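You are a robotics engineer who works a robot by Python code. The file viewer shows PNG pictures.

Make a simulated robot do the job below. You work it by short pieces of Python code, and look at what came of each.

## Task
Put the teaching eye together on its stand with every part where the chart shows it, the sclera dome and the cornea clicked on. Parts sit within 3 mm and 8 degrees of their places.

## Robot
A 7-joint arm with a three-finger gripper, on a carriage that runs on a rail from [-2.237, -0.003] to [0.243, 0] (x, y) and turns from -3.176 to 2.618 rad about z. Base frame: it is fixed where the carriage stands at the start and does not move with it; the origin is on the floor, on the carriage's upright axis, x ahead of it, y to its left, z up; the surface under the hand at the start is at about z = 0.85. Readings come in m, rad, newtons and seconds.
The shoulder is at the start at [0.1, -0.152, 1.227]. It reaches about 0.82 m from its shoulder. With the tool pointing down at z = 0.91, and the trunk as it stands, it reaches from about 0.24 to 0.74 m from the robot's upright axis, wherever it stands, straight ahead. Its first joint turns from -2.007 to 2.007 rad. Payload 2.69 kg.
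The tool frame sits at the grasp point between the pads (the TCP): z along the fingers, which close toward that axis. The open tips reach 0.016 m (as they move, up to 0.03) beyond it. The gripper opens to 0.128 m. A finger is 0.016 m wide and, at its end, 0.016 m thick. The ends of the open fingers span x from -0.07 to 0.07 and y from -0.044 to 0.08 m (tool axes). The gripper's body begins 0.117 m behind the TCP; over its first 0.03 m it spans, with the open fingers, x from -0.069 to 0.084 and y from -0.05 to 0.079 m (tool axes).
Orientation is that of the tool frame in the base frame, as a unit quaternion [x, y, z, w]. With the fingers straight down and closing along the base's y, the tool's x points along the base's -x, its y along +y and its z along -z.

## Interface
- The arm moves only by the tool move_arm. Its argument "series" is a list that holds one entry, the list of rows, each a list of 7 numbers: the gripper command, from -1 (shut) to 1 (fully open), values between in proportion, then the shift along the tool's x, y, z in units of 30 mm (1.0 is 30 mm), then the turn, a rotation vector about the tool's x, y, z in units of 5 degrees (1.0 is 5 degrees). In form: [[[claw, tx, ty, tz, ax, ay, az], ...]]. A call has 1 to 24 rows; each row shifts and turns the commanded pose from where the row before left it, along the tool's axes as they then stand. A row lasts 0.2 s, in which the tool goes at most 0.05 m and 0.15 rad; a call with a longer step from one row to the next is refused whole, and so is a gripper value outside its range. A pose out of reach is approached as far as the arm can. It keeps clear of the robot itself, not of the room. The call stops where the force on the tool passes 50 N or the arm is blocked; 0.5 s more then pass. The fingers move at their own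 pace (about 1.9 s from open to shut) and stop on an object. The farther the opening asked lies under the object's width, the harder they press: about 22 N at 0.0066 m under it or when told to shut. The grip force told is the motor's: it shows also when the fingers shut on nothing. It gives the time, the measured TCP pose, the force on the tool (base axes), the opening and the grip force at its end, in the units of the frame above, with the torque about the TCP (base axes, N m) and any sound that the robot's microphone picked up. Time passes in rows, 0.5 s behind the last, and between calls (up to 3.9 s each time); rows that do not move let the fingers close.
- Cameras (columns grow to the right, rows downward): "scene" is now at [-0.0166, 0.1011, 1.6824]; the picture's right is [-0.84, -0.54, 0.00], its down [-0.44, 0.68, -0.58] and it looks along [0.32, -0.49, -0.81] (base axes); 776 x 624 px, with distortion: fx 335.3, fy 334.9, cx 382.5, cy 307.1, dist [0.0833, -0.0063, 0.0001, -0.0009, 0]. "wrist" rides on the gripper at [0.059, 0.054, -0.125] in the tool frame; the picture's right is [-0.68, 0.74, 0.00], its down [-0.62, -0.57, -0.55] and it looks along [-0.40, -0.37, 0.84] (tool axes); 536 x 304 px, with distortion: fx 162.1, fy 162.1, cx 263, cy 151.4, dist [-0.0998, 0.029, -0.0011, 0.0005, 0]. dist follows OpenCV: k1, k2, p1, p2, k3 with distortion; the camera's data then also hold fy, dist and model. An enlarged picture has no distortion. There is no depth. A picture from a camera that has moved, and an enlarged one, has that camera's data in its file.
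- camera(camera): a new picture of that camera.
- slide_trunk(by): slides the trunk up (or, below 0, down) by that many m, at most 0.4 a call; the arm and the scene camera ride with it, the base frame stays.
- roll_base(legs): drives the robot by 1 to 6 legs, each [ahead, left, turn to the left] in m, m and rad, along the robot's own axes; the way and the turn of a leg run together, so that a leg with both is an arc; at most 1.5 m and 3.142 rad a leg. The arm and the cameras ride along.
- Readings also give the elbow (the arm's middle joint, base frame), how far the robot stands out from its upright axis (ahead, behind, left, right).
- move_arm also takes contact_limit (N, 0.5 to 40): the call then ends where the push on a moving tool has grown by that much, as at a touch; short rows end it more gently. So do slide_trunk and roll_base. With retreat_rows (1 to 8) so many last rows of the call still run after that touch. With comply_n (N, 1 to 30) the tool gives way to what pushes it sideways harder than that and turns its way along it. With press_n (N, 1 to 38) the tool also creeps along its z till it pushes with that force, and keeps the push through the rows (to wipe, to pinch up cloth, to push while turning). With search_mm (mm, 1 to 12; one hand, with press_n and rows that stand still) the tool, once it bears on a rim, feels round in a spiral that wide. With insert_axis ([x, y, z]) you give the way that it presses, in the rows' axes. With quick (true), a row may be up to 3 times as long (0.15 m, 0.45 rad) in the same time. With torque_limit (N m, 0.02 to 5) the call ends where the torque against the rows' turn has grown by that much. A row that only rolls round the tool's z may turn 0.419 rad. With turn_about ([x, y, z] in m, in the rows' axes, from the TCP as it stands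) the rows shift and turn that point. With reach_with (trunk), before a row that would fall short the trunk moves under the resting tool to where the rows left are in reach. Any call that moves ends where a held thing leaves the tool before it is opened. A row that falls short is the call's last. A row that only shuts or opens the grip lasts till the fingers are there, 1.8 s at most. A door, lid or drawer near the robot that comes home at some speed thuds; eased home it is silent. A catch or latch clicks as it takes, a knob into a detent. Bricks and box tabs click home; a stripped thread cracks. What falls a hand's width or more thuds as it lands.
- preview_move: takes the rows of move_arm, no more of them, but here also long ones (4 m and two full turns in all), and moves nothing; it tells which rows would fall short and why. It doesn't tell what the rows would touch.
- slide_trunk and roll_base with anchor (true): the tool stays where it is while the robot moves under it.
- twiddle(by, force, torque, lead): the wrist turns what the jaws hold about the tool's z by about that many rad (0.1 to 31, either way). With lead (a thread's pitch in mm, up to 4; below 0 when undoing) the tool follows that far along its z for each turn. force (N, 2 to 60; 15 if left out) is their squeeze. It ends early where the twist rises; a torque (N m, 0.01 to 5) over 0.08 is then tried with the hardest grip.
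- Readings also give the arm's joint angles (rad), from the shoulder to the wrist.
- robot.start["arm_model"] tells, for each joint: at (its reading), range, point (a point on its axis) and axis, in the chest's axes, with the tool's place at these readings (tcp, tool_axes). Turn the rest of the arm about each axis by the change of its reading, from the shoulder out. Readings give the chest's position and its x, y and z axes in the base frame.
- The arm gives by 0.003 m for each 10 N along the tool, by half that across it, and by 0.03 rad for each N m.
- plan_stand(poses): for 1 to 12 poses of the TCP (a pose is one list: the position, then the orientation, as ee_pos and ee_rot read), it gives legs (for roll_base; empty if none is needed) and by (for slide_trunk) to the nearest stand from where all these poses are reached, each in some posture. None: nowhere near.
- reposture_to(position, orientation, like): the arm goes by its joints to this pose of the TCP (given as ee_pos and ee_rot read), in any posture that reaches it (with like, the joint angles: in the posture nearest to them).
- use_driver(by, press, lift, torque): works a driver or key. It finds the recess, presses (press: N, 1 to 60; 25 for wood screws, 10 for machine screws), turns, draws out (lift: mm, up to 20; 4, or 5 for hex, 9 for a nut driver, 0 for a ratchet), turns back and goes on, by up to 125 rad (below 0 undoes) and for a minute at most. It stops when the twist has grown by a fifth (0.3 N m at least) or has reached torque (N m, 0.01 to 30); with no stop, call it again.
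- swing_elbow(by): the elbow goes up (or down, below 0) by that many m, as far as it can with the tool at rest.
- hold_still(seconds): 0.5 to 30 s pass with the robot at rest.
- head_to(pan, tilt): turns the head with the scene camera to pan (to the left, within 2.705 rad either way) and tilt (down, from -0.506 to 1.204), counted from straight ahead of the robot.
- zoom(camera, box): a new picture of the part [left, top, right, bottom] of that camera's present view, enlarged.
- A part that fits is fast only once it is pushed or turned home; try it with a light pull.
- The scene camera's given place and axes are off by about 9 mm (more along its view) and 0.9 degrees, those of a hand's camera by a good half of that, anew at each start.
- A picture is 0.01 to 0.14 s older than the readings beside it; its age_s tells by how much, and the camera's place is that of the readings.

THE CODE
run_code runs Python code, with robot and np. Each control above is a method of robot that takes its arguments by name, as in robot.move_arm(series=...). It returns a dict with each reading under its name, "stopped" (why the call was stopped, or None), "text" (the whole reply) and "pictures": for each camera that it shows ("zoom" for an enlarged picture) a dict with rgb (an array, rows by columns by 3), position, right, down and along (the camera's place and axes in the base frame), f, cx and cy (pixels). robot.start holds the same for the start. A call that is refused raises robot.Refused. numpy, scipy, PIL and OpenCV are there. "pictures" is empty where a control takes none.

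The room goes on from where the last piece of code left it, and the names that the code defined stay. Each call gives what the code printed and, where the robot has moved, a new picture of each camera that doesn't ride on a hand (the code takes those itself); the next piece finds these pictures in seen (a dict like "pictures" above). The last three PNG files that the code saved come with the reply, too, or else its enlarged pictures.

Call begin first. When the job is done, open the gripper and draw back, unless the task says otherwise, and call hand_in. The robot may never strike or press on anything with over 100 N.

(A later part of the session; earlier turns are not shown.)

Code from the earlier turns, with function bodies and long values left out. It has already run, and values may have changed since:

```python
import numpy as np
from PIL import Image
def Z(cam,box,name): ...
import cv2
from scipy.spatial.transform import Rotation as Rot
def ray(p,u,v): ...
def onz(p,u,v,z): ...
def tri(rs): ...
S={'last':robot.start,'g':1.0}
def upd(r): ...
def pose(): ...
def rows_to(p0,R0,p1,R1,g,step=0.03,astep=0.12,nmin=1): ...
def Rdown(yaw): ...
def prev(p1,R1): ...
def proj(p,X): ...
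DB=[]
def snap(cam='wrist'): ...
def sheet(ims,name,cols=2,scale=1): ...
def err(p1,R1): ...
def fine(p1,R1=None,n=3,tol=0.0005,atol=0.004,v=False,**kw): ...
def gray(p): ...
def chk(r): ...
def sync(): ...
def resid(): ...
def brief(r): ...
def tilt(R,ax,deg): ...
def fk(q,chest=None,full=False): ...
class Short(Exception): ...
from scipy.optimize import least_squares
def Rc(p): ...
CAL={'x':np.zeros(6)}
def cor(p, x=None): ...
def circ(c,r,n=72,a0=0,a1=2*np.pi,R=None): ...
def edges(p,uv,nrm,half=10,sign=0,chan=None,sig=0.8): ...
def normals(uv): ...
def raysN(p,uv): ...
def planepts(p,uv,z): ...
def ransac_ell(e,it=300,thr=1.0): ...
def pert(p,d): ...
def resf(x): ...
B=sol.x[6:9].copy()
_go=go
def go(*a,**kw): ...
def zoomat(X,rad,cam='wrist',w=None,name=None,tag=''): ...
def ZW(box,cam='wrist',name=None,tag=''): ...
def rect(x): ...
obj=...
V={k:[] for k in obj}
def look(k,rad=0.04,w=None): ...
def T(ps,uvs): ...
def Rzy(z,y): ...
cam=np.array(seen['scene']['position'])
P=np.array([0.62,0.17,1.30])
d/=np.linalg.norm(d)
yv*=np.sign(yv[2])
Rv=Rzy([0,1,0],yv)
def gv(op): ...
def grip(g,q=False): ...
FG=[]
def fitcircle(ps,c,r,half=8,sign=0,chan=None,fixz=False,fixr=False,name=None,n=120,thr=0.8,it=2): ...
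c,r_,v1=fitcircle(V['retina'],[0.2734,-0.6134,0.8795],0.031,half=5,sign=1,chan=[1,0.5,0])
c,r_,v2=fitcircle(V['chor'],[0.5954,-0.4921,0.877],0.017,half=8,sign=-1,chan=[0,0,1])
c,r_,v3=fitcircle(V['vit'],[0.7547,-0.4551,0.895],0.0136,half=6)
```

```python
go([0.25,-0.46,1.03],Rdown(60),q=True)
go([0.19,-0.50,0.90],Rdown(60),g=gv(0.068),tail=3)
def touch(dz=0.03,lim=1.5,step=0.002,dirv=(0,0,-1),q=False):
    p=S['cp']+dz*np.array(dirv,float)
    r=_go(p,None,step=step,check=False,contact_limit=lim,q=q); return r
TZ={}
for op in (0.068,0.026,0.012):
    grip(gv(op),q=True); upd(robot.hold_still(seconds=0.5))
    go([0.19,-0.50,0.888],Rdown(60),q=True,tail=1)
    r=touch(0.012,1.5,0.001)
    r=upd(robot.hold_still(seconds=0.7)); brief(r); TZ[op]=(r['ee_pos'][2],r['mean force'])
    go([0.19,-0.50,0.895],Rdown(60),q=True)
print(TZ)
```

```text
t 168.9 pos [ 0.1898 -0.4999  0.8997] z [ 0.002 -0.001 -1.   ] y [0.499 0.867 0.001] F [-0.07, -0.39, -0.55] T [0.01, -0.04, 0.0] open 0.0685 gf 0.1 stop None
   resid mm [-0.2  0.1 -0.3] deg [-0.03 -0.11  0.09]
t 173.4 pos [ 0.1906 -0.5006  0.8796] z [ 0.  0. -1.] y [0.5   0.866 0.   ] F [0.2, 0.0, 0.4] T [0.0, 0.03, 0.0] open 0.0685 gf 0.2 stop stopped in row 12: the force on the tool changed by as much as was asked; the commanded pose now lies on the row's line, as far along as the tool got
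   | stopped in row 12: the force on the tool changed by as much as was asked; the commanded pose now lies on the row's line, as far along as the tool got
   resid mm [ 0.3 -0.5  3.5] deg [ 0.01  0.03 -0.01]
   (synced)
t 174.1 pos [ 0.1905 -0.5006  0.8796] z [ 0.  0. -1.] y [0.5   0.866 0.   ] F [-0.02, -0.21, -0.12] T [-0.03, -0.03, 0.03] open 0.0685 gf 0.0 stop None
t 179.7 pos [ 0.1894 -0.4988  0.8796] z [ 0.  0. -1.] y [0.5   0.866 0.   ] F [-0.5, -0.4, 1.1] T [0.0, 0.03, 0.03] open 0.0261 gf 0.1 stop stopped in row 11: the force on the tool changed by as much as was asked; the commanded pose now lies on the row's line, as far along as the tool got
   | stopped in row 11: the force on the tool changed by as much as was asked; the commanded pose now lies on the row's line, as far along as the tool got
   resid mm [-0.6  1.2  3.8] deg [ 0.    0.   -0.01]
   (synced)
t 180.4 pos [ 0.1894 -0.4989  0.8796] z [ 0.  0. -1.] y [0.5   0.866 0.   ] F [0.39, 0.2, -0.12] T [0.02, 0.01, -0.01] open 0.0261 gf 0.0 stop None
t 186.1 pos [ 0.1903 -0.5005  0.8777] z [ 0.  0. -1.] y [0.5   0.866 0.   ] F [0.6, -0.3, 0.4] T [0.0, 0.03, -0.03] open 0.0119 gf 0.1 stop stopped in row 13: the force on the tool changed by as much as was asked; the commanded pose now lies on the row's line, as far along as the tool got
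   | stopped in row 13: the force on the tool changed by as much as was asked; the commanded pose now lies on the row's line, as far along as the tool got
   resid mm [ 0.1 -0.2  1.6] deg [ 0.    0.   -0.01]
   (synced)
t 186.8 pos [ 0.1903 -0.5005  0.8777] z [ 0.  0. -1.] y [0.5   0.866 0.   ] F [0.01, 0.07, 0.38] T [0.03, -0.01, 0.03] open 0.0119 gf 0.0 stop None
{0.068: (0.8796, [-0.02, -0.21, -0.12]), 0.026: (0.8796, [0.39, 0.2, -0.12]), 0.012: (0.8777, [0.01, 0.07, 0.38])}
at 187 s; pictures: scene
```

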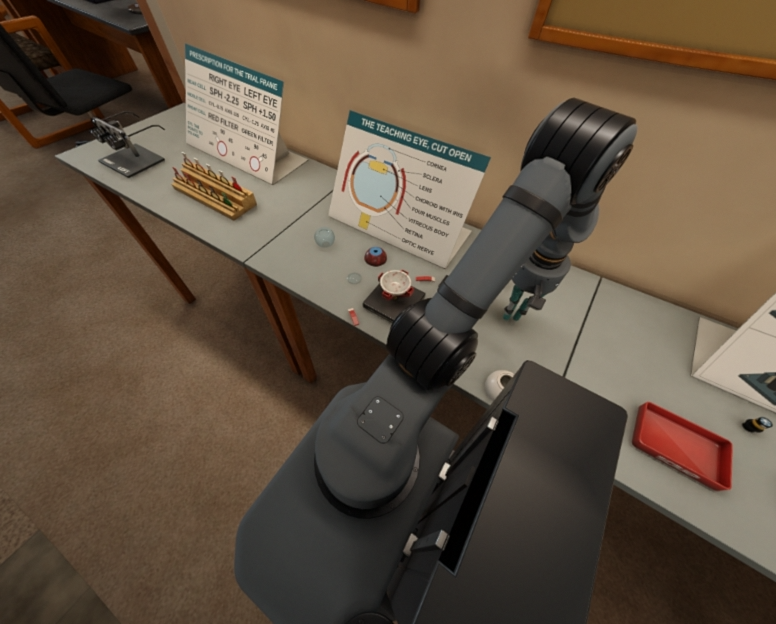

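```python
def tip(op): return 0.030+np.sqrt(0.073**2-((op-0.042)/2)**2)-0.073
TAB=0.850
def touch(dz=0.03,lim=1.5,step=0.002,dirv=(0,0,-1),q=False,**kw):
    p0=S['cp'].copy();R0=S['cR'];d=np.array(dirv,float);d/=np.linalg.norm(d)
    r=_go(p0+dz*d,None,step=step,check=False,contact_limit=lim,q=q,**kw)
    if r['stopped']:
        S['cp']=p0+d*((np.array(r['ee_pos'])-p0)@d);S['cR']=R0
    return r
c=obj['retina']
go([0.19,-0.50,0.96],Rdown(60),g=gv(0.088),q=True)
go([c[0],c[1],0.96],Rdown(60),q=True,tail=2)
go([c[0],c[1],0.93],Rdown(60),tail=1)
r=touch(0.025,2.5,0.005)
w=snap();p=zoomat([c[0],c[1],0.88],0.05,w=w);sheet([w,p],'a.png',cols=1,scale=1.5)
```

```text
t 191.1 pos [ 0.273  -0.6142  0.9294] z [-0.004 -0.001 -1.   ] y [ 0.5    0.866 -0.003] F [0.2, -0.3, 0.7] T [0.02, -0.02, 0.06] open 0.0875 gf 0.0 stop None
   resid mm [-0.6 -1.5 -0.6] deg [-0.05  0.25 -0.02]
t 192.6 pos [ 0.2743 -0.6127  0.9063] z [-0.004  0.001 -1.   ] y [ 0.5    0.866 -0.001] F [0.2, 0.9, 0.4] T [0.06, 0.01, 0.0] open 0.0875 gf 0.0 stop None
   resid mm [0.9 0.4 1.4] deg [ 0.07  0.16 -0.01]
at 193 s; pictures: scene, a.png
```

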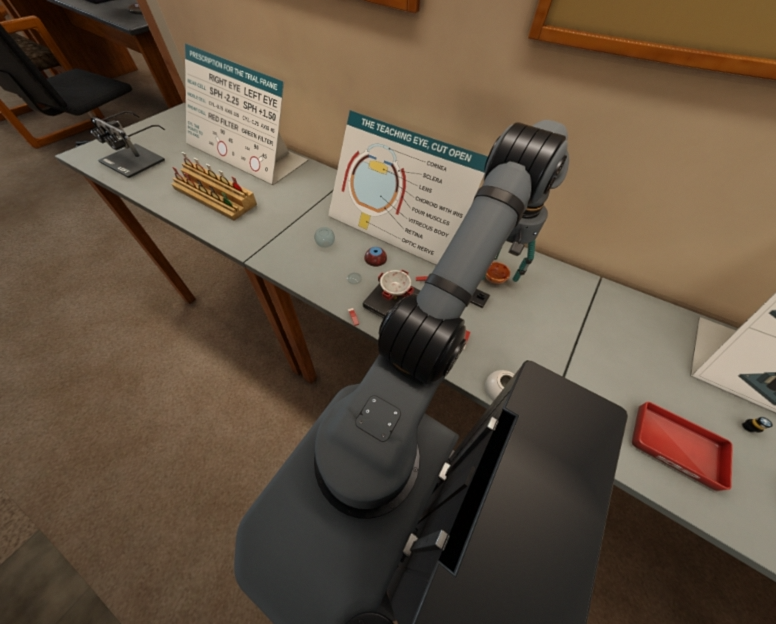

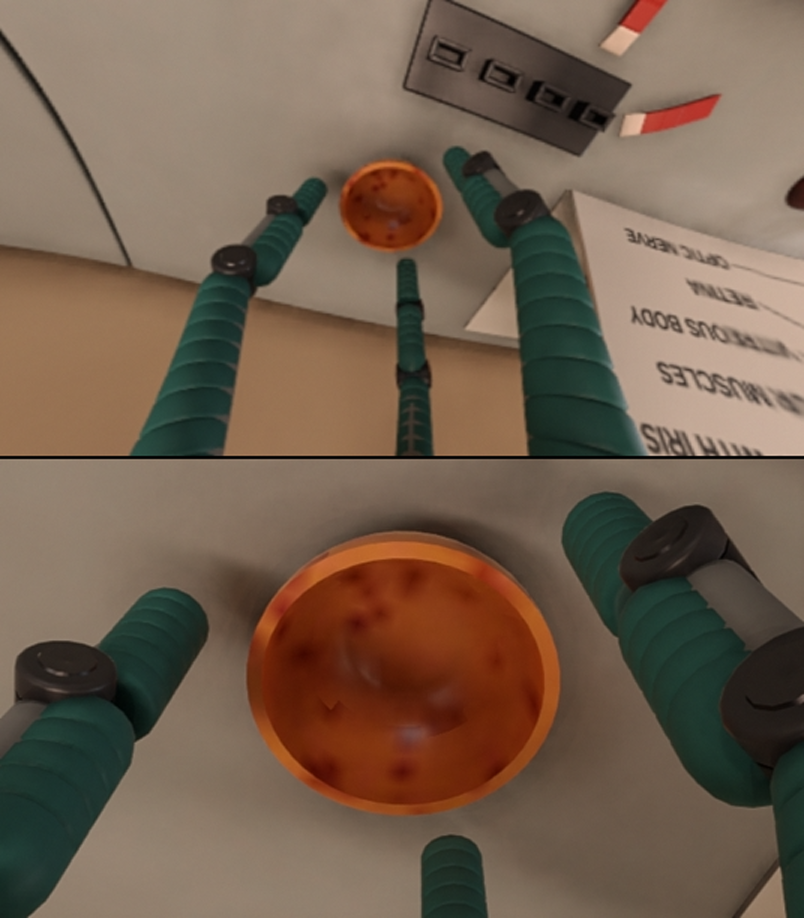

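```python
ws=[p for p in DB if p['cam']=='wrist']
Rs=[Rot.from_quat(p['q']).inv()*Rot.from_matrix(Rc(p)) for p in ws]; ts=np.array([Rot.from_quat(p['q']).inv().apply(p['position']-p['tcp']) for p in ws])
RTC=Rot.concatenate(Rs).mean().as_matrix(); tTC=np.median(ts,0); print(tTC,ts.std(0),RTC)
def toolcam(p):
    o=dict(p);x=CAL['x'];o['position']=tTC+RTC@x[:3];M=RTC@Rot.from_rotvec(x[3:]).as_matrix();o['right'],o['down'],o['along']=M.T;o['cored']=True;return o
def fingercirc(op,dz=0):
    return [circ([(op/2+0.008)*np.cos(a),(op/2+0.008)*np.sin(a),tip(op)+dz],0.008,24) for a in np.radians([90,210,330])]
def draw(im,p,X,col=(0,255,0),sc=1,closed=True):
    uv=(proj(p,X)+0.5)*sc-0.5; cv2.polylines(im,[np.round(uv*16).astype(np.int32)],closed,col,1,cv2.LINE_AA,4)
def up(p,sc=2): return cv2.resize(p['rgb'],None,fx=sc,fy=sc,interpolation=cv2.INTER_CUBIC)
go([c[0],c[1],0.9045],Rdown(60),q=True)
grip(gv(0.072),q=True)
r=grip(gv(0.0645)); r=upd(robot.hold_still(seconds=0.7));brief(r)
p=zoomat([c[0],c[1],0.88],0.05);pt=toolcam(p);im=up(p)
for X in fingercirc(r['opening']):draw(im,pt,X,sc=2)
for X in fingercirc(r['opening'],-0.015):draw(im,pt,X,(255,255,0),sc=2)
Image.fromarray(im).save('a.png')
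fitcircle([pt],[0,0,0.0232],0.0308,half=8,sign=1,chan=[1,0.5,0],fixr=True);
```

```text
[ 0.0593  0.0547 -0.1247] [0.0007 0.0009 0.0008] [[-0.6766 -0.6158 -0.4037]
 [ 0.7363 -0.5655 -0.3715]
 [ 0.0005 -0.5486  0.8361]]
t 194.7 pos [ 0.2743 -0.6131  0.9057] z [ 0.  0. -1.] y [0.5   0.866 0.   ] F [0.22, 0.02, 0.41] T [0.0, 0.0, 0.0] open 0.0674 gf 6.3 stop None
t 195.4 pos [ 0.2743 -0.6131  0.9057] z [ 0.  0. -1.] y [0.5   0.866 0.   ] F [0.16, -0.21, 2.45] T [0.01, 0.04, -0.03] open 0.0674 gf 6.6 stop None
c [-0.     -0.      0.0247] r 0.0308 rms 0.1 [97]
at 195 s; pictures: scene, a.png
```

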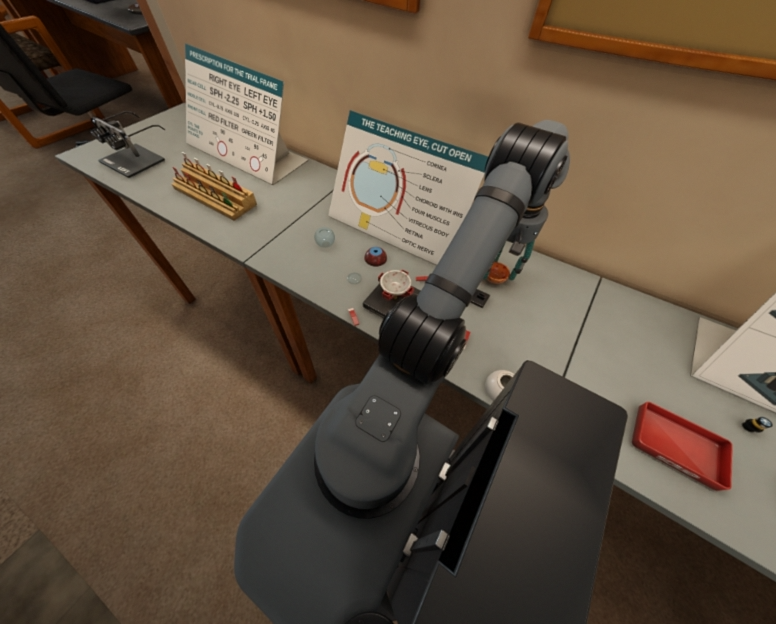

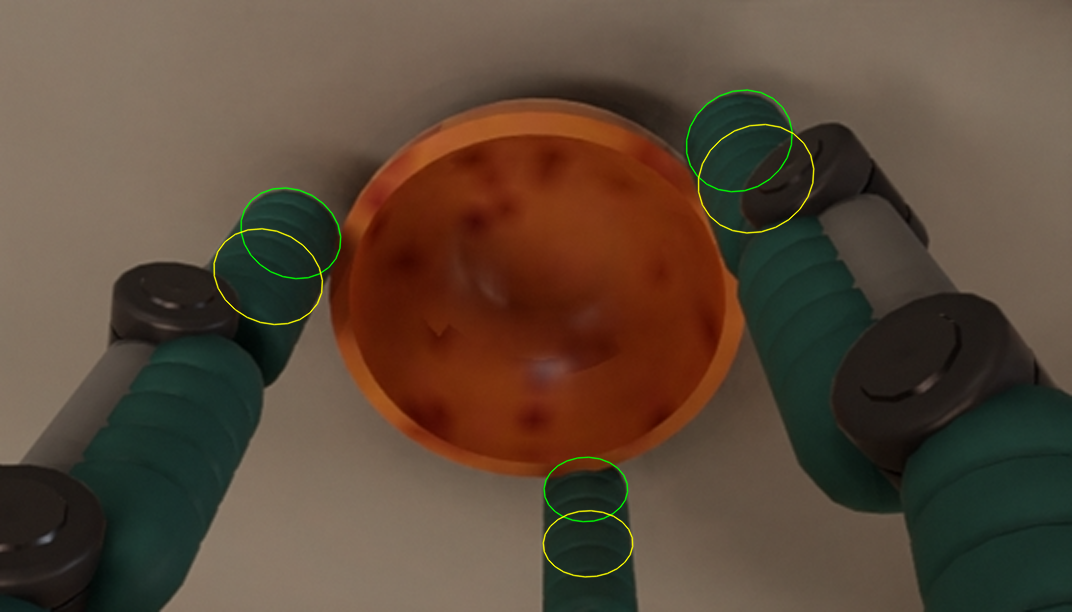

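```python
def toolzoom(Xt,rad,name=None):
    P,R=pose();p=zoomat(P+R.apply(Xt),rad,name=name);return p,toolcam(p)
go([c[0],c[1],0.93],Rdown(60),step=0.006,q=True)
p,pt=toolzoom([0,0,0.024],0.05);fitcircle([pt],[0,0,0.0247],0.0308,half=8,sign=1,chan=[1,0.5,0],fixr=True);brief(S['last'])
go([c[0],c[1],1.02],Rdown(60),step=0.015,q=True)
go([0.33,-0.43,1.03],Rdown(60),step=0.02,q=True)
go([B[0],B[1],1.02],Rdown(60),step=0.02,tail=2)
p,pt=toolzoom([0,0,0.03],0.06,'a.png');fitcircle([pt],[0,0,0.0247],0.0308,half=8,sign=1,chan=[1,0.5,0],fixr=True);
```

```text
c [-0.     -0.      0.0247] r 0.0308 rms 0.08 [99]
t 196.8 pos [ 0.2736 -0.6125  0.93  ] z [ 0.001  0.002 -1.   ] y [0.502 0.865 0.002] F [-0.3, 0.9, -0.8] T [0.0, -0.02, 0.0] open 0.0674 gf 6.5 stop None
t 203.4 pos [ 0.4635 -0.3818  1.0207] z [ 0.  0. -1.] y [0.502 0.865 0.   ] F [0.48, 0.2, -0.07] T [0.02, 0.01, -0.01] open 0.0675 gf 6.3 stop None
   resid mm [-0.1  1.4  0.7] deg [ 0.    0.   -0.13]
c [ 0.     -0.      0.0249] r 0.0308 rms 0.07 [101]
at 203 s; pictures: scene, a.png
```

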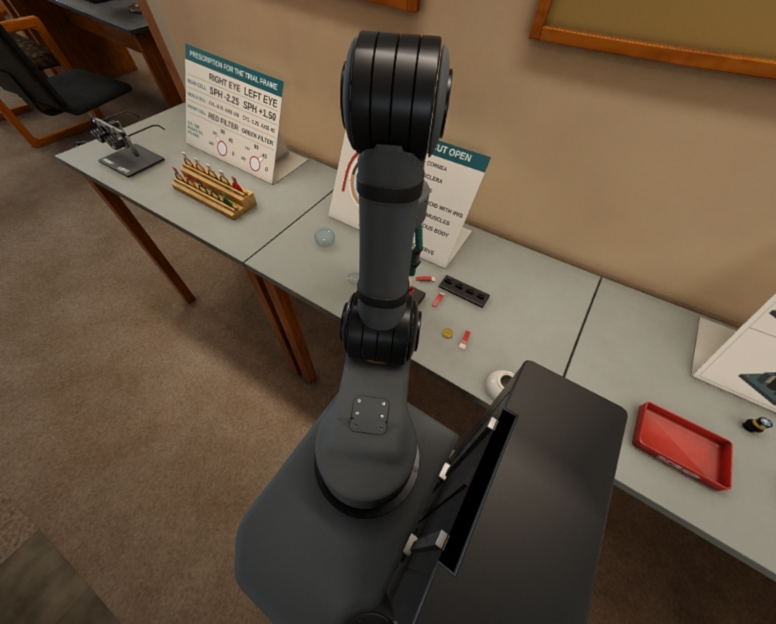

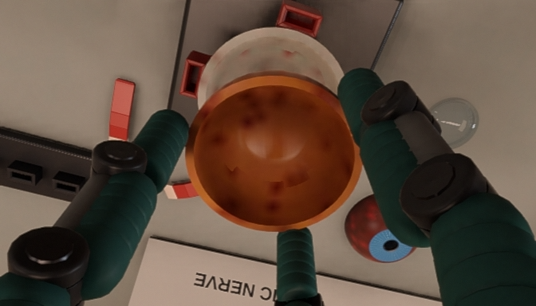

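```python
EC=np.array([B[0],B[1],B[2]+0.0086])
def arcfit(pt,c,r,a0,a1,half=8,sign=0,chan=None,n=50,im=None,sc=2):
    # fit x,y of a circle of known z and r from a visible arc
    X=circ(c,r,n,np.radians(a0),np.radians(a1));uv=proj(pt,X);X2=circ(c,r+0.001,n,np.radians(a0),np.radians(a1));nr=proj(pt,X2)-uv
    t=np.gradient(uv,axis=0);nn=np.c_[t[:,1],-t[:,0]];nn/=np.linalg.norm(nn,axis=1)[:,None];nn*=np.sign((nn*nr).sum(1))[:,None]
    e,st=edges(pt,uv,nn,half,sign,chan);e=e[~np.isnan(e[:,0])]
    P=planepts(pt,e,c[2])
    s=least_squares(lambda x:(np.linalg.norm(P[:,:2]-x,axis=1)-r)*1000,c[:2],x_scale=0.001,loss='cauchy',f_scale=0.15)
    if im is not None:
        for u,v in e: cv2.circle(im,(int(round(u*sc+.5)),int(round(v*sc+.5))),1,(255,255,0),-1)
        draw(im,pt,circ(np.r_[s.x,c[2]],r),sc=sc)
    print('arc centre mm',np.round(s.x*1000,2),'med res',np.round(np.median(np.abs(s.fun)),2))
    return s.x
go([B[0],B[1],0.995],Rdown(60),step=0.006,tail=2)
p,pt=toolzoom([0,0,0.045],0.05);im=up(p)
arcfit(pt,[0,0,S['last']['ee_pos'][2]-B[2]],0.0379,-10,90,sign=-1,chan=[.3,1,1],im=im)
Image.fromarray(im).save('a.png')
```

```text
t 204.9 pos [ 0.4634 -0.3828  0.996 ] z [ 0.002 -0.001 -1.   ] y [0.5   0.866 0.001] F [1.1, -0.11, -0.69] T [-0.03, 0.03, -0.01] open 0.0675 gf 6.1 stop None
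   resid mm [-0.2  0.4  1. ] deg [-0.03 -0.11 -0.02]
arc centre mm [-0.54 -0.57] med res 0.02
at 205 s; pictures: scene, a.png
```

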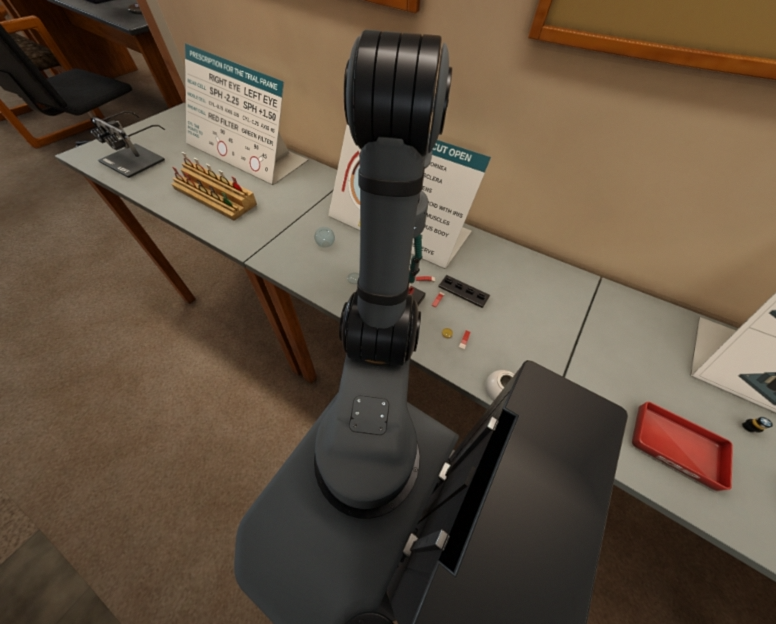

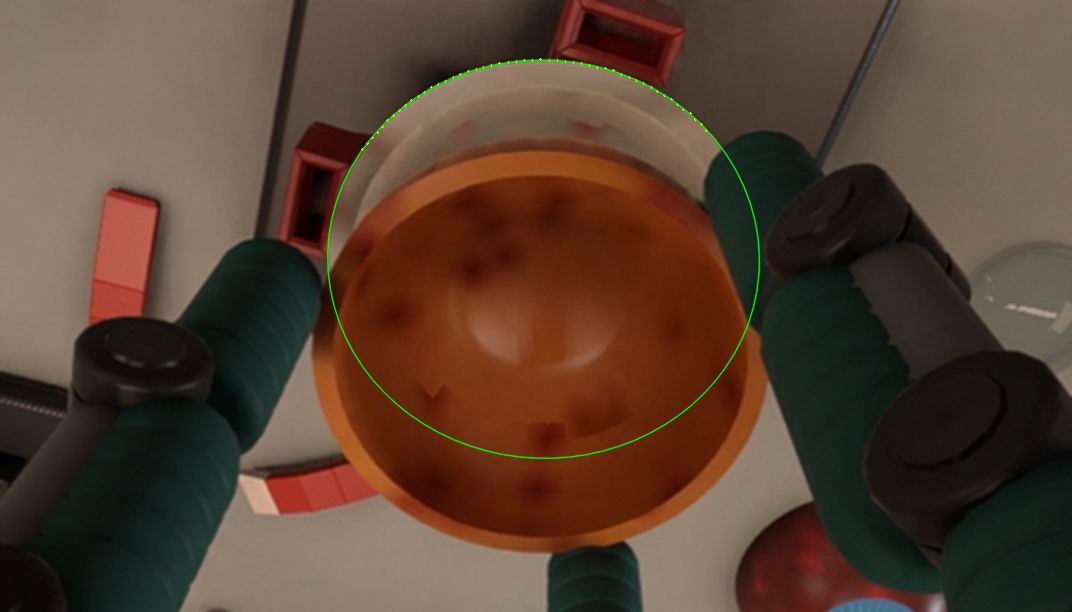

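```python
d=S['cR'].apply([-0.0004,-0.0004,0])
go([B[0]+d[0],B[1]+d[1],0.977],Rdown(60),step=0.004,tail=1)
r=touch(0.010,1.5,0.001)
r=upd(robot.hold_still(seconds=0.7));brief(r)
p,pt=toolzoom([0,0,0.03],0.05,'a.png');fitcircle([pt],[0,0,0.0247],0.0308,half=8,sign=1,chan=[1,0.5,0],fixr=True);
```

```text
t 206.2 pos [ 0.465  -0.3842  0.9773] z [ 0.002 -0.001 -1.   ] y [0.5   0.866 0.001] F [0.8, 0.1, -0.4] T [0.0, 0.0, -0.02] open 0.0675 gf 6.6 stop None
   resid mm [ 1.2 -0.5  0.3] deg [-0.03 -0.11 -0.02]
t 208.8 pos [ 0.4626 -0.3839  0.9694] z [ 0.002 -0.001 -1.   ] y [0.5   0.866 0.001] F [-0.9, 0.0, 1.1] T [0.0, 0.02, -0.04] open 0.0675 gf 6.6 stop stopped in row 11: the force on the tool changed by as much as was asked; the commanded pose now lies on the row's line, as far along as the tool got
   | stopped in row 11: the force on the tool changed by as much as was asked; the commanded pose now lies on the row's line, as far along as the tool got
   resid mm [-1.5 -0.   2.3] deg [-0.02 -0.08 -0.01]
   (synced)
t 209.5 pos [ 0.4632 -0.3843  0.9694] z [ 0.002 -0.001 -1.   ] y [0.5   0.866 0.001] F [0.02, 0.32, 0.02] T [0.04, 0.0, 0.01] open 0.0675 gf 6.4 stop None
c [ 0.     -0.      0.0247] r 0.0308 rms 0.06 [95]
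at 210 s; pictures: scene, a.png
```

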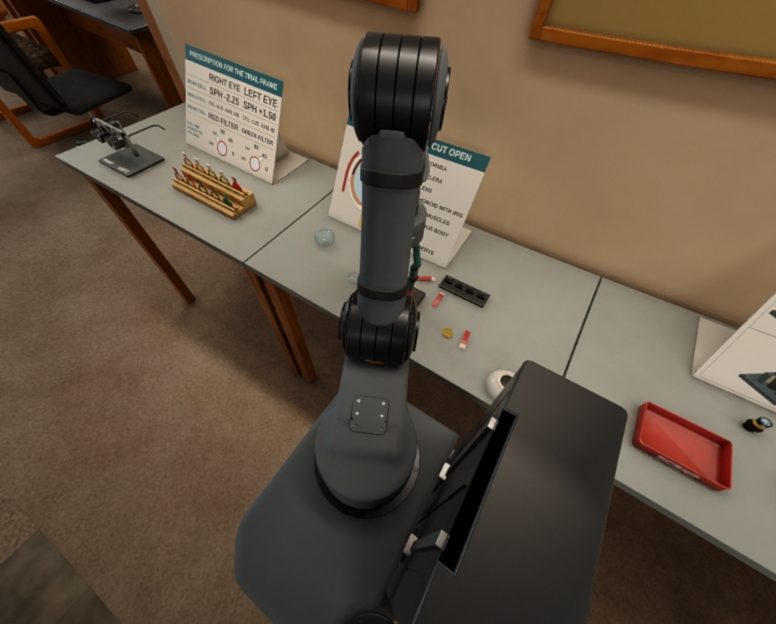

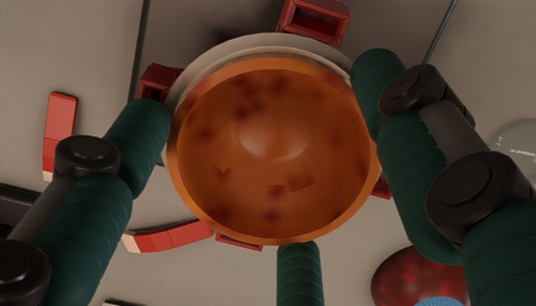

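```python
grip(gv(0.085))
go([B[0],B[1],1.03],Rdown(60),step=0.012,q=True,tail=1)
pa=zoomat(EC,0.05)
go([B[0],B[1],1.03],Rdown(-30),q=True,tail=1)
pb=zoomat(EC,0.05)
fitcircle([pa,pb],EC,0.0308,half=5,sign=1,chan=[1,0.5,0],name='a.png',fixr=True);
fitcircle([pa,pb],B,0.0379,half=4,sign=-1,chan=[.3,1,1],fixr=True);
```

```text
t 210.5 pos [ 0.4632 -0.3843  0.9694] z [ 0.002 -0.001 -1.   ] y [0.5   0.866 0.001] F [0.08, -0.01, 0.25] T [0.0, 0.0, -0.02] open 0.0851 gf 0.0 stop None
c [ 0.4636 -0.3837  0.9459] r 0.0308 rms 0.28 [112, 120]
c [ 0.4635 -0.3833  0.9379] r 0.0379 rms 0.25 [89, 106]
at 215 s; pictures: scene, a.png
```

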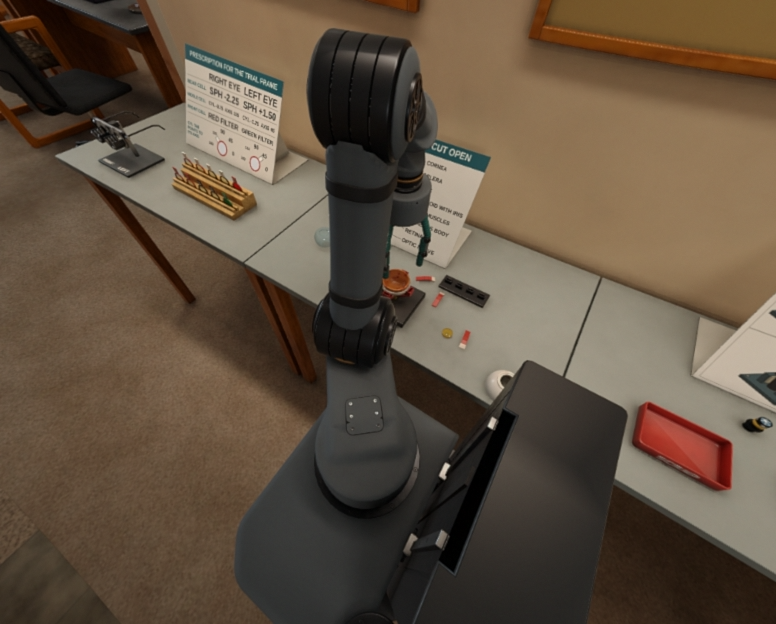

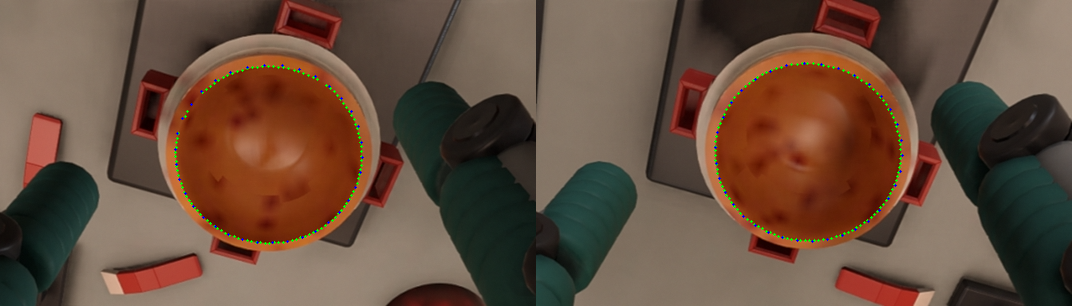

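```python
cv=np.array([0.7543,-0.4551])
go([0.60,-0.40,1.03],Rdown(30),q=True)
go([cv[0],cv[1],0.97],Rdown(60),g=gv(0.08),q=True,tail=1)
go([cv[0],cv[1],0.935],Rdown(60),step=0.01,q=True,tail=1)
r=touch(S['cp'][2]-0.9045,2.5,0.005)
def spherefit(pt,c,r,name=None,half=8,sign=0,chan=None,fixz=True):
    c=np.array(c,float);o=np.array(pt['position'])
    def sil(c):
        d=c-o;L=np.linalg.norm(d);d=d/L;a=np.cross(d,[1,0,0]);a/=np.linalg.norm(a);b=np.cross(d,a)
        return circ(c-d*r*r/L,r*np.sqrt(1-r*r/L/L),120,R=np.c_[a,b,d])
    uv=proj(pt,sil(c));e,st=edges(pt,uv,normals(uv),half,sign,chan);e=ransac_ell(e,thr=0.8);D=raysN(pt,e)
    f=lambda x:np.r_[(np.linalg.norm(np.cross((np.r_[x[:2],c[2]] if fixz else x)-o,D),axis=1)-r)*1000,(x[2]-c[2])]
    s=least_squares(f,c,x_scale=0.001,loss='cauchy',f_scale=0.2);print('sphere',s.x,len(e),np.median(np.abs(s.fun)))
    if name:
        im=up(pt);draw(im,pt,sil(s.x),sc=2);Image.fromarray(im).save(name)
    return s.x
p,pt=toolzoom([0,0,0.025],0.05)
spherefit(pt,[0,0,0.0267],0.0299,'a.png',fixz=False,sign=1,chan=[1,0,-0.5]);
```

```text
t 222.4 pos [ 0.7533 -0.4545  0.9063] z [ 0.  0. -1.] y [0.499 0.867 0.   ] F [1.0, -0.2, -1.7] T [-0.03, 0.01, 0.04] open 0.0795 gf 0.0 stop None
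   resid mm [-0.9  0.6  1.8] deg [0.   0.   0.04]
sphere [0.0005 0.0005 0.029 ] 111 0.03330517806206766
at 222 s; pictures: scene, a.png
```

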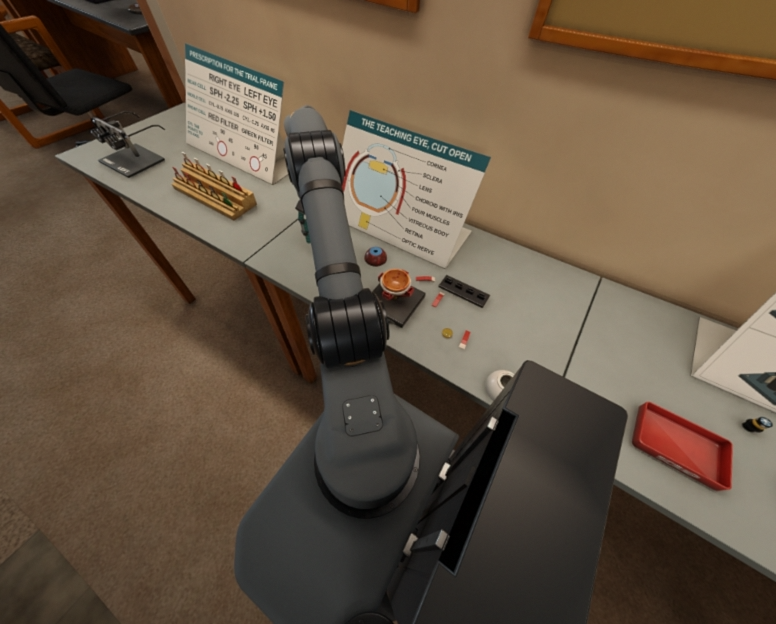

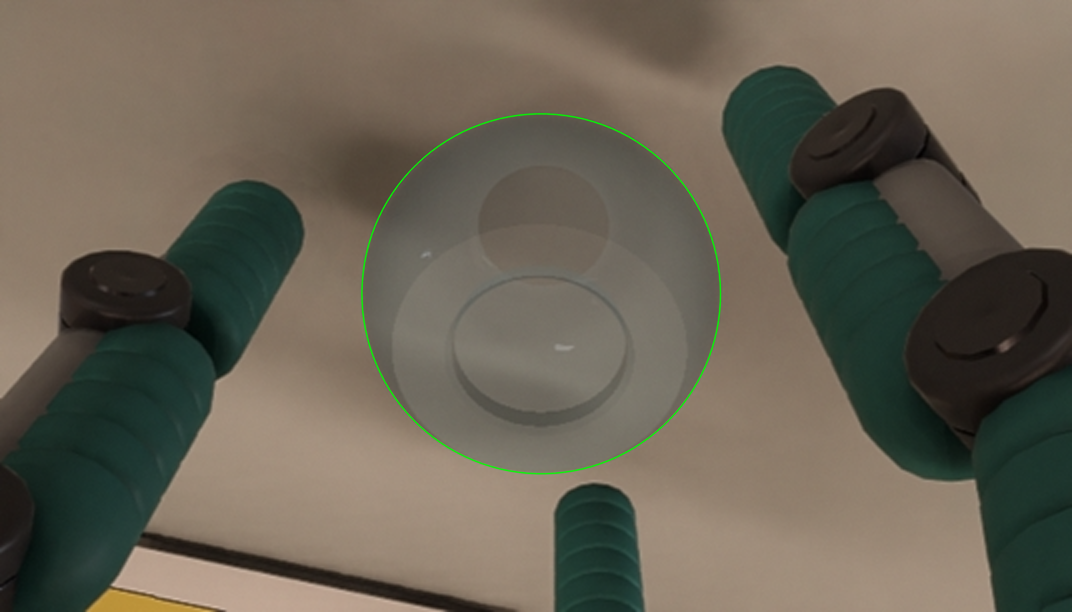

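```python
go(S['cp']+[0,0,-0.002],q=True,tail=1)
grip(gv(0.064),q=True); r=grip(gv(0.0555)); r=upd(robot.hold_still(seconds=0.5));brief(r)
p,pt=toolzoom([0,0,0.025],0.05);spherefit(pt,[0,0,0.027],0.0299,fixz=False,sign=1,chan=[1,0,-0.5]);
go(S['cp']+[0,0,0.015],step=0.004,tail=2)
p,pt=toolzoom([0,0,0.025],0.05);sv=spherefit(pt,[0,0,0.027],0.0299,'a.png',fixz=False,sign=1,chan=[1,0,-0.5]);
```

```text
t 224.7 pos [ 0.754  -0.4564  0.9033] z [ 0.  0. -1.] y [0.499 0.867 0.   ] F [0.14, 0.06, 0.08] T [0.0, 0.0, 0.0] open 0.0594 gf 10.2 stop None
t 225.2 pos [ 0.7541 -0.4564  0.9033] z [ 0.  0. -1.] y [0.499 0.867 0.   ] F [0.14, -0.11, -0.03] T [0.02, -0.02, 0.03] open 0.0594 gf 10.5 stop None
sphere [0.0007 0.0003 0.0269] 78 0.0401493747211254
t 226.5 pos [ 0.7541 -0.4558  0.9188] z [ 0.  0. -1.] y [0.497 0.868 0.   ] F [0.16, -0.2, -1.22] T [0.0, -0.02, -0.02] open 0.0594 gf 10.3 stop None
   resid mm [-0.  -0.4  1.1] deg [0.   0.   0.11]
sphere [0.0007 0.0003 0.0269] 84 0.03415791835221019
at 227 s; pictures: scene, a.png
```

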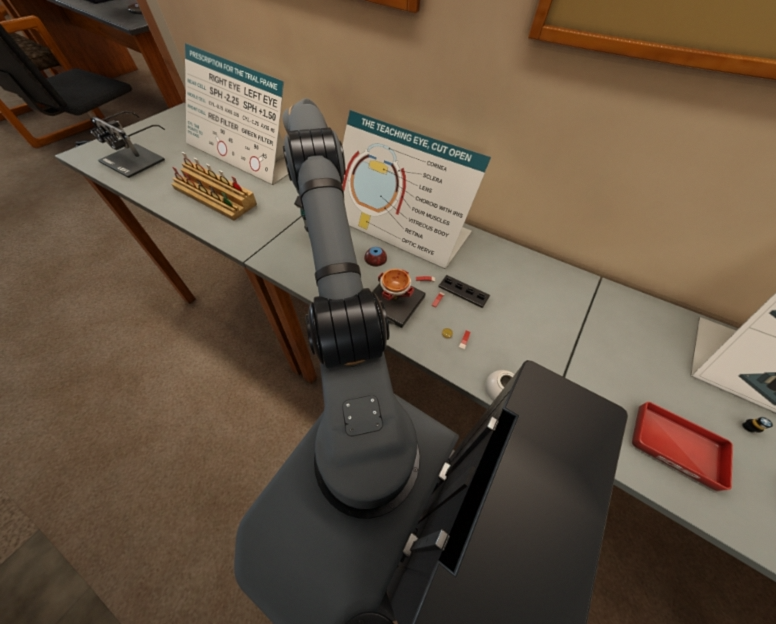

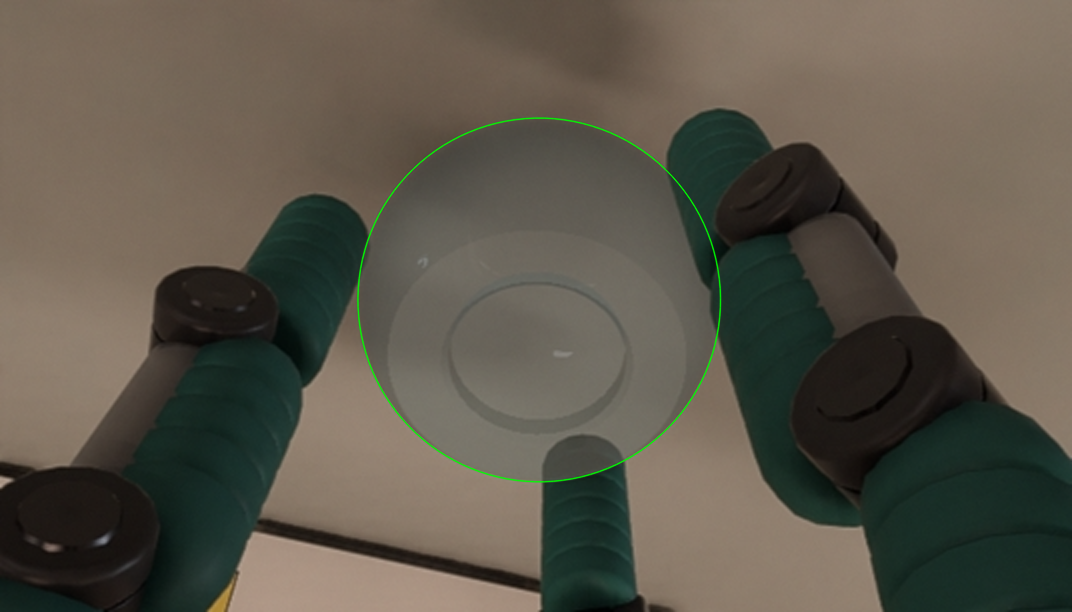

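```python
go([cv[0],cv[1],1.03],Rdown(60),step=0.012,q=True)
go([B[0],B[1]-0.0003,1.03],Rdown(60),step=0.015,q=True,tail=1)
go([B[0],B[1]-0.0003,1.0],Rdown(60),step=0.006,tail=2)
p,pt=toolzoom([0,0,0.04],0.05);im=up(p)
sv=spherefit(pt,[0,0,0.027],0.0299,fixz=False,sign=0)
arcfit(pt,[0,0,S['last']['ee_pos'][2]-B[2]],0.0379,-10,75,sign=-1,chan=[.3,1,1],im=im)
Image.fromarray(im).save('a.png')
```

```text
t 235.2 pos [ 0.4625 -0.3834  1.0012] z [ 0.  0. -1.] y [0.497 0.868 0.   ] F [0.33, 0.38, -1.5] T [-0.03, 0.05, 0.0] open 0.0594 gf 9.7 stop None
   resid mm [-1.1  0.1  1.2] deg [0.  0.  0.2]
sphere [0.0008 0.0004 0.0267] 89 0.03230997362737957
arc centre mm [-0.28  0.65] med res 0.03
at 235 s; pictures: scene, a.png
```

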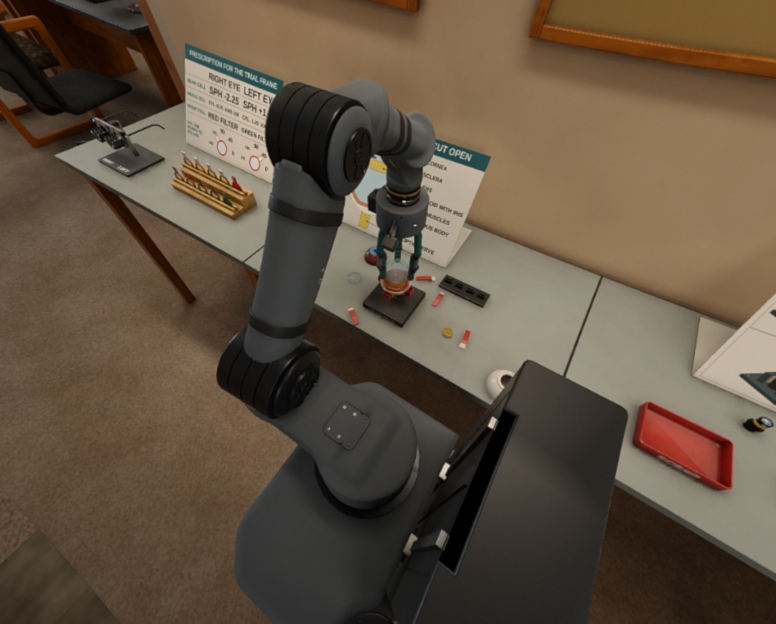

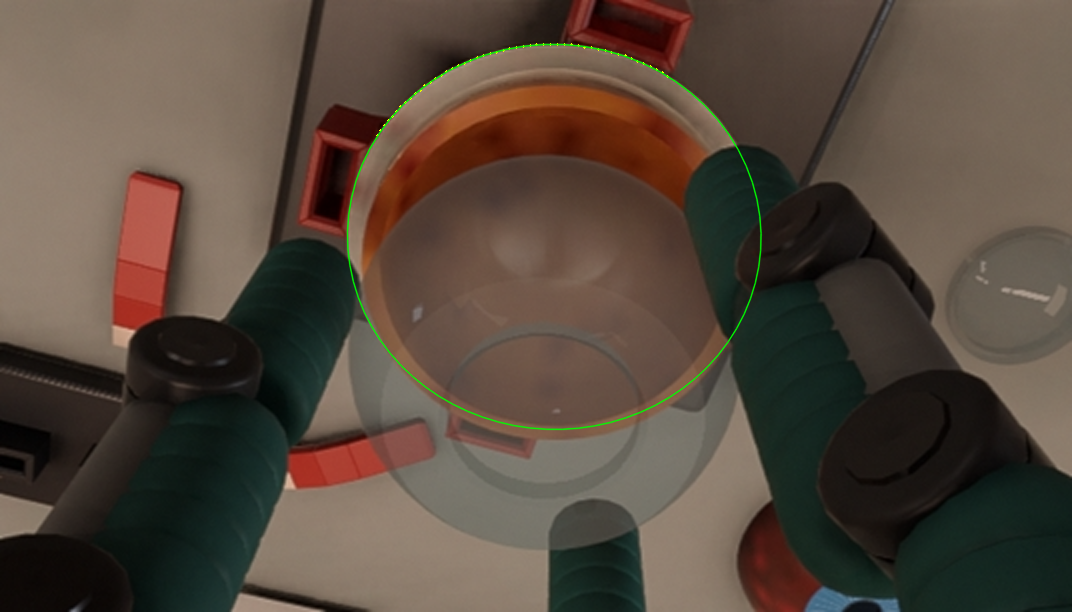

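```python
d=S['cR'].apply([-0.0003,0.0003,0])
go(np.r_[S['cp'][:2]+d[:2],0.981],step=0.004,tail=1)
r=touch(0.009,1.5,0.001)
r=upd(robot.hold_still(seconds=0.7));brief(r)
p,pt=toolzoom([0,0,0.03],0.05);s1=zoomat(EC,0.06,'scene');sheet([p,s1],'a.png')
```

```text
t 236.5 pos [ 0.4655 -0.3839  0.9802] z [ 0.  0. -1.] y [0.497 0.868 0.   ] F [0.4, -0.7, -1.2] T [0.01, -0.03, 0.03] open 0.0594 gf 10.2 stop None
   resid mm [ 1.8 -0.5 -0.8] deg [0.   0.   0.15]
t 238.7 pos [ 0.4629 -0.3834  0.9755] z [ 0.  0. -1.] y [0.497 0.868 0.   ] F [-0.5, -0.1, 0.8] T [0.02, -0.01, -0.01] open 0.0594 gf 10.2 stop stopped in row 8: the force on the tool changed by as much as was asked; the commanded pose now lies on the row's line, as far along as the tool got
   | stopped in row 8: the force on the tool changed by as much as was asked; the commanded pose now lies on the row's line, as far along as the tool got
   resid mm [-1.3  0.1  3.7] deg [0.   0.   0.11]
   (synced)
t 239.4 pos [ 0.4629 -0.3834  0.9755] z [ 0.  0. -1.] y [0.497 0.868 0.   ] F [-0.09, -0.37, 0.49] T [0.03, 0.01, -0.01] open 0.0594 gf 10.0 stop None
at 239 s; pictures: scene, a.png
```

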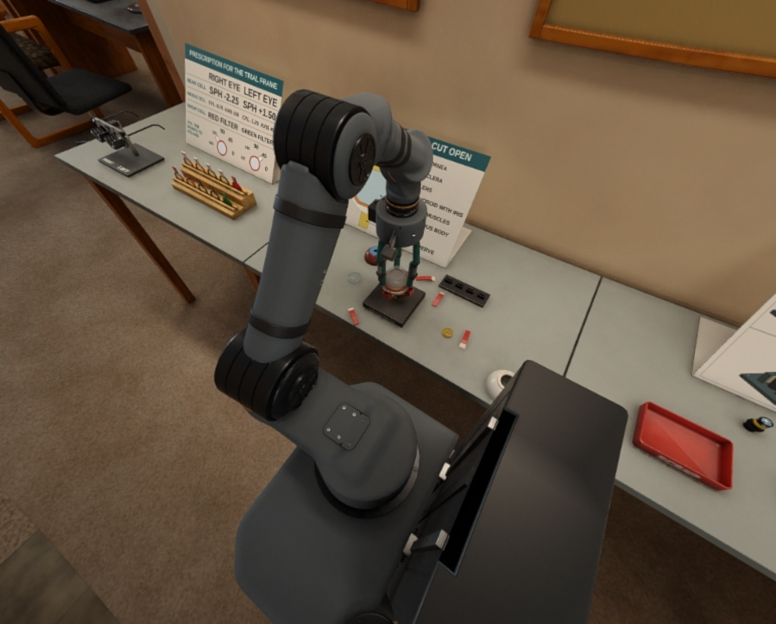

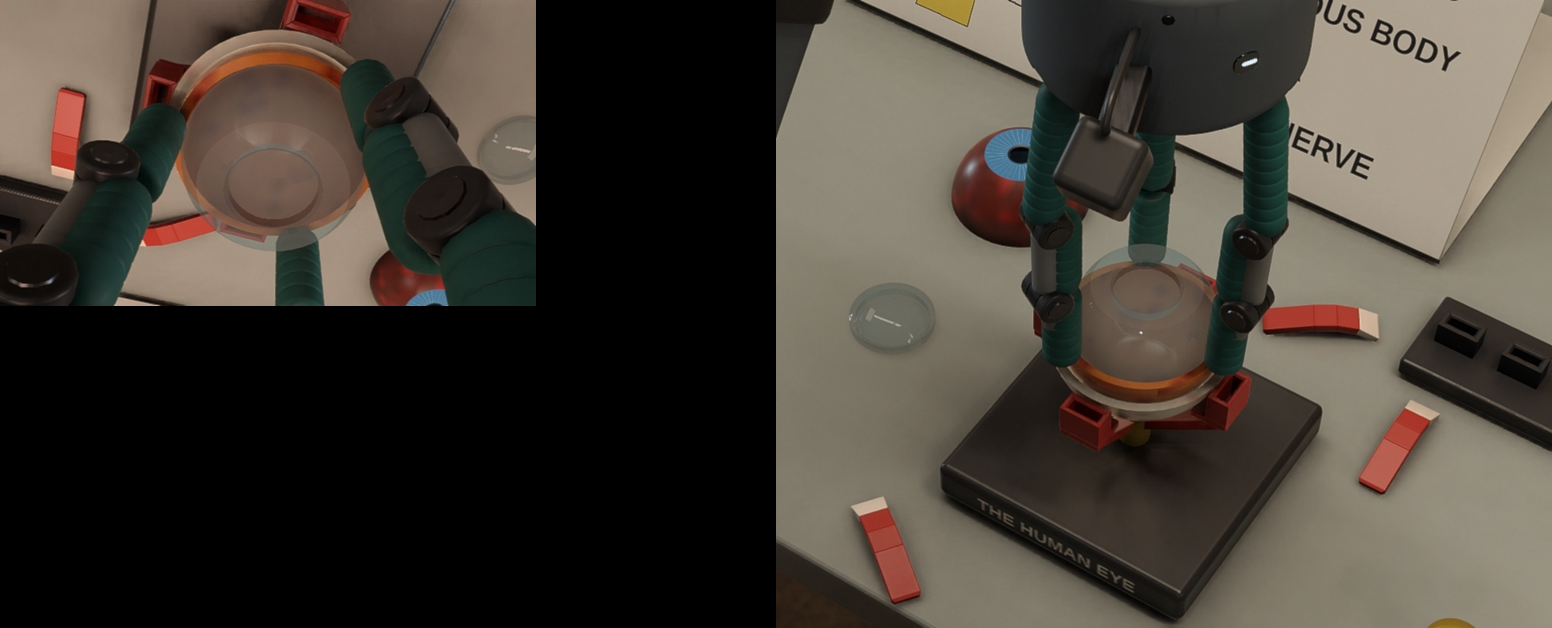

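```python
grip(gv(0.078))
go([B[0],B[1],1.03],Rdown(60),step=0.012,q=True,tail=1)
pa=zoomat(EC+[0,0,0.01],0.04)
go([B[0],B[1],1.03],Rdown(-30),q=True,tail=1)
pb=zoomat(EC+[0,0,0.01],0.04)
vis=[]
for p in (pa,pb):
    im=up(p);draw(im,p,circ(EC+[0,0,0.0191],0.0136),sc=2);draw(im,p,circ(EC+[0,0,0.0191],0.023),sc=2);draw(im,p,circ(B,0.0379),sc=2);vis.append(im)
sheet(vis,'a.png',cols=1)
```

```text
t 240.1 pos [ 0.4629 -0.3833  0.9755] z [ 0.  0. -1.] y [0.502 0.865 0.   ] F [0.06, -0.14, 0.21] T [0.0, 0.02, -0.02] open 0.0777 gf 0.0 stop None
at 245 s; pictures: scene, a.png
```

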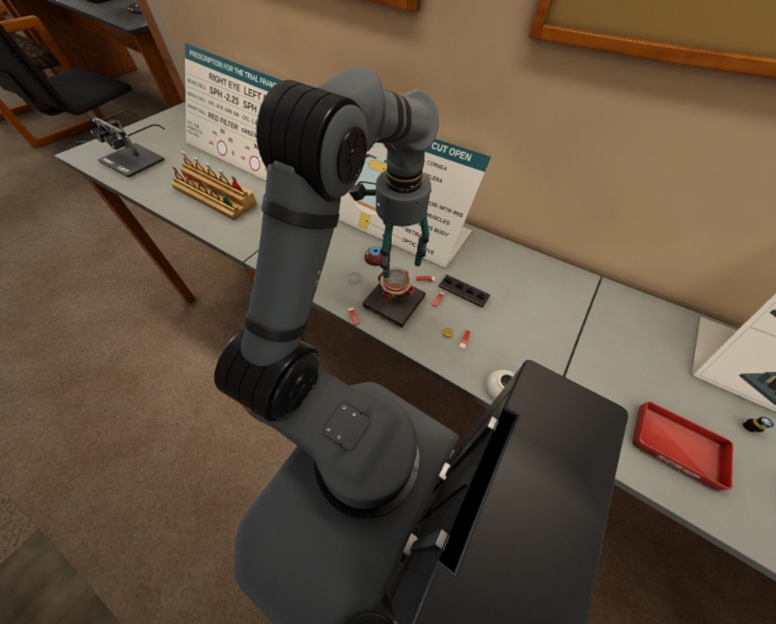

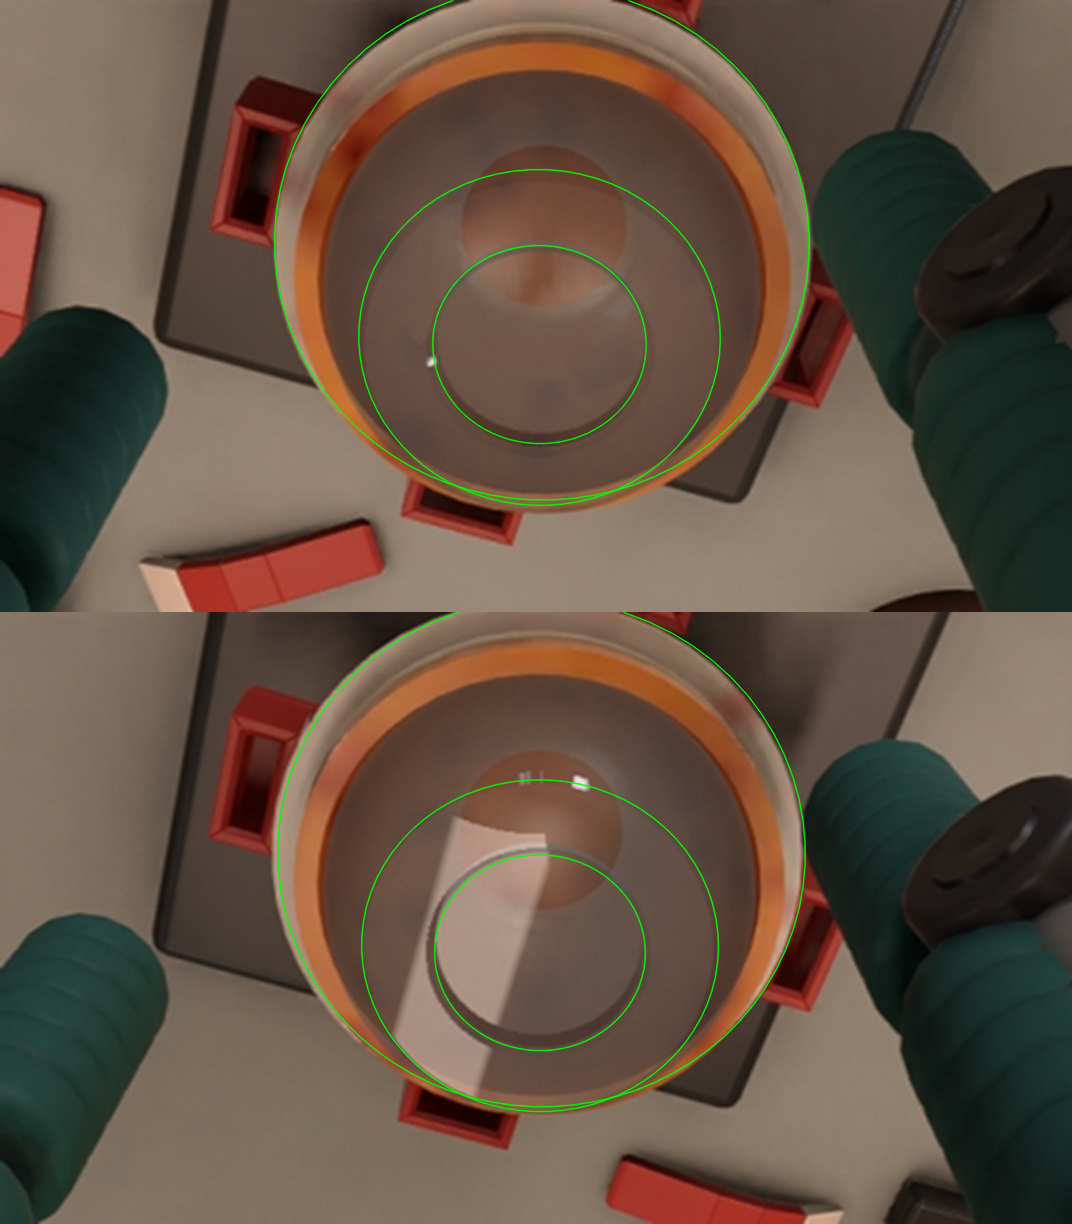

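```python
cl=np.array([0.3008,-0.3735])
go([0.33,-0.38,1.03],Rdown(10),g=gv(0.04),q=True)
go([cl[0],cl[1],0.905],Rdown(10),step=0.015,tail=2)
print(S['last']['joint angles'])
p,pt=toolzoom([0,0,0.05],0.03);im=up(p)
zt=S['last']['ee_pos'][2]-TAB
draw(im,pt,circ([0,0,zt-0.00255],0.013),sc=2);draw(im,pt,circ([0,0,zt-0.00835],0.013),sc=2)
Image.fromarray(im).save('a.png');Image.fromarray(up(p)).save('b.png')
```

```text
t 248.9 pos [ 0.302  -0.3729  0.904 ] z [ 0.003  0.    -1.   ] y [0.986 0.169 0.003] F [0.0, -0.26, -0.36] T [0.0, 0.01, -0.05] open 0.0398 gf 0.0 stop None
   resid mm [ 1.2  0.6 -1. ] deg [ 0.01 -0.16 -0.27]
[0.033, 1.892, 0.721, 1.726, -0.209, 0.81, -0.738]
at 249 s; pictures: scene, a.png, b.png
```

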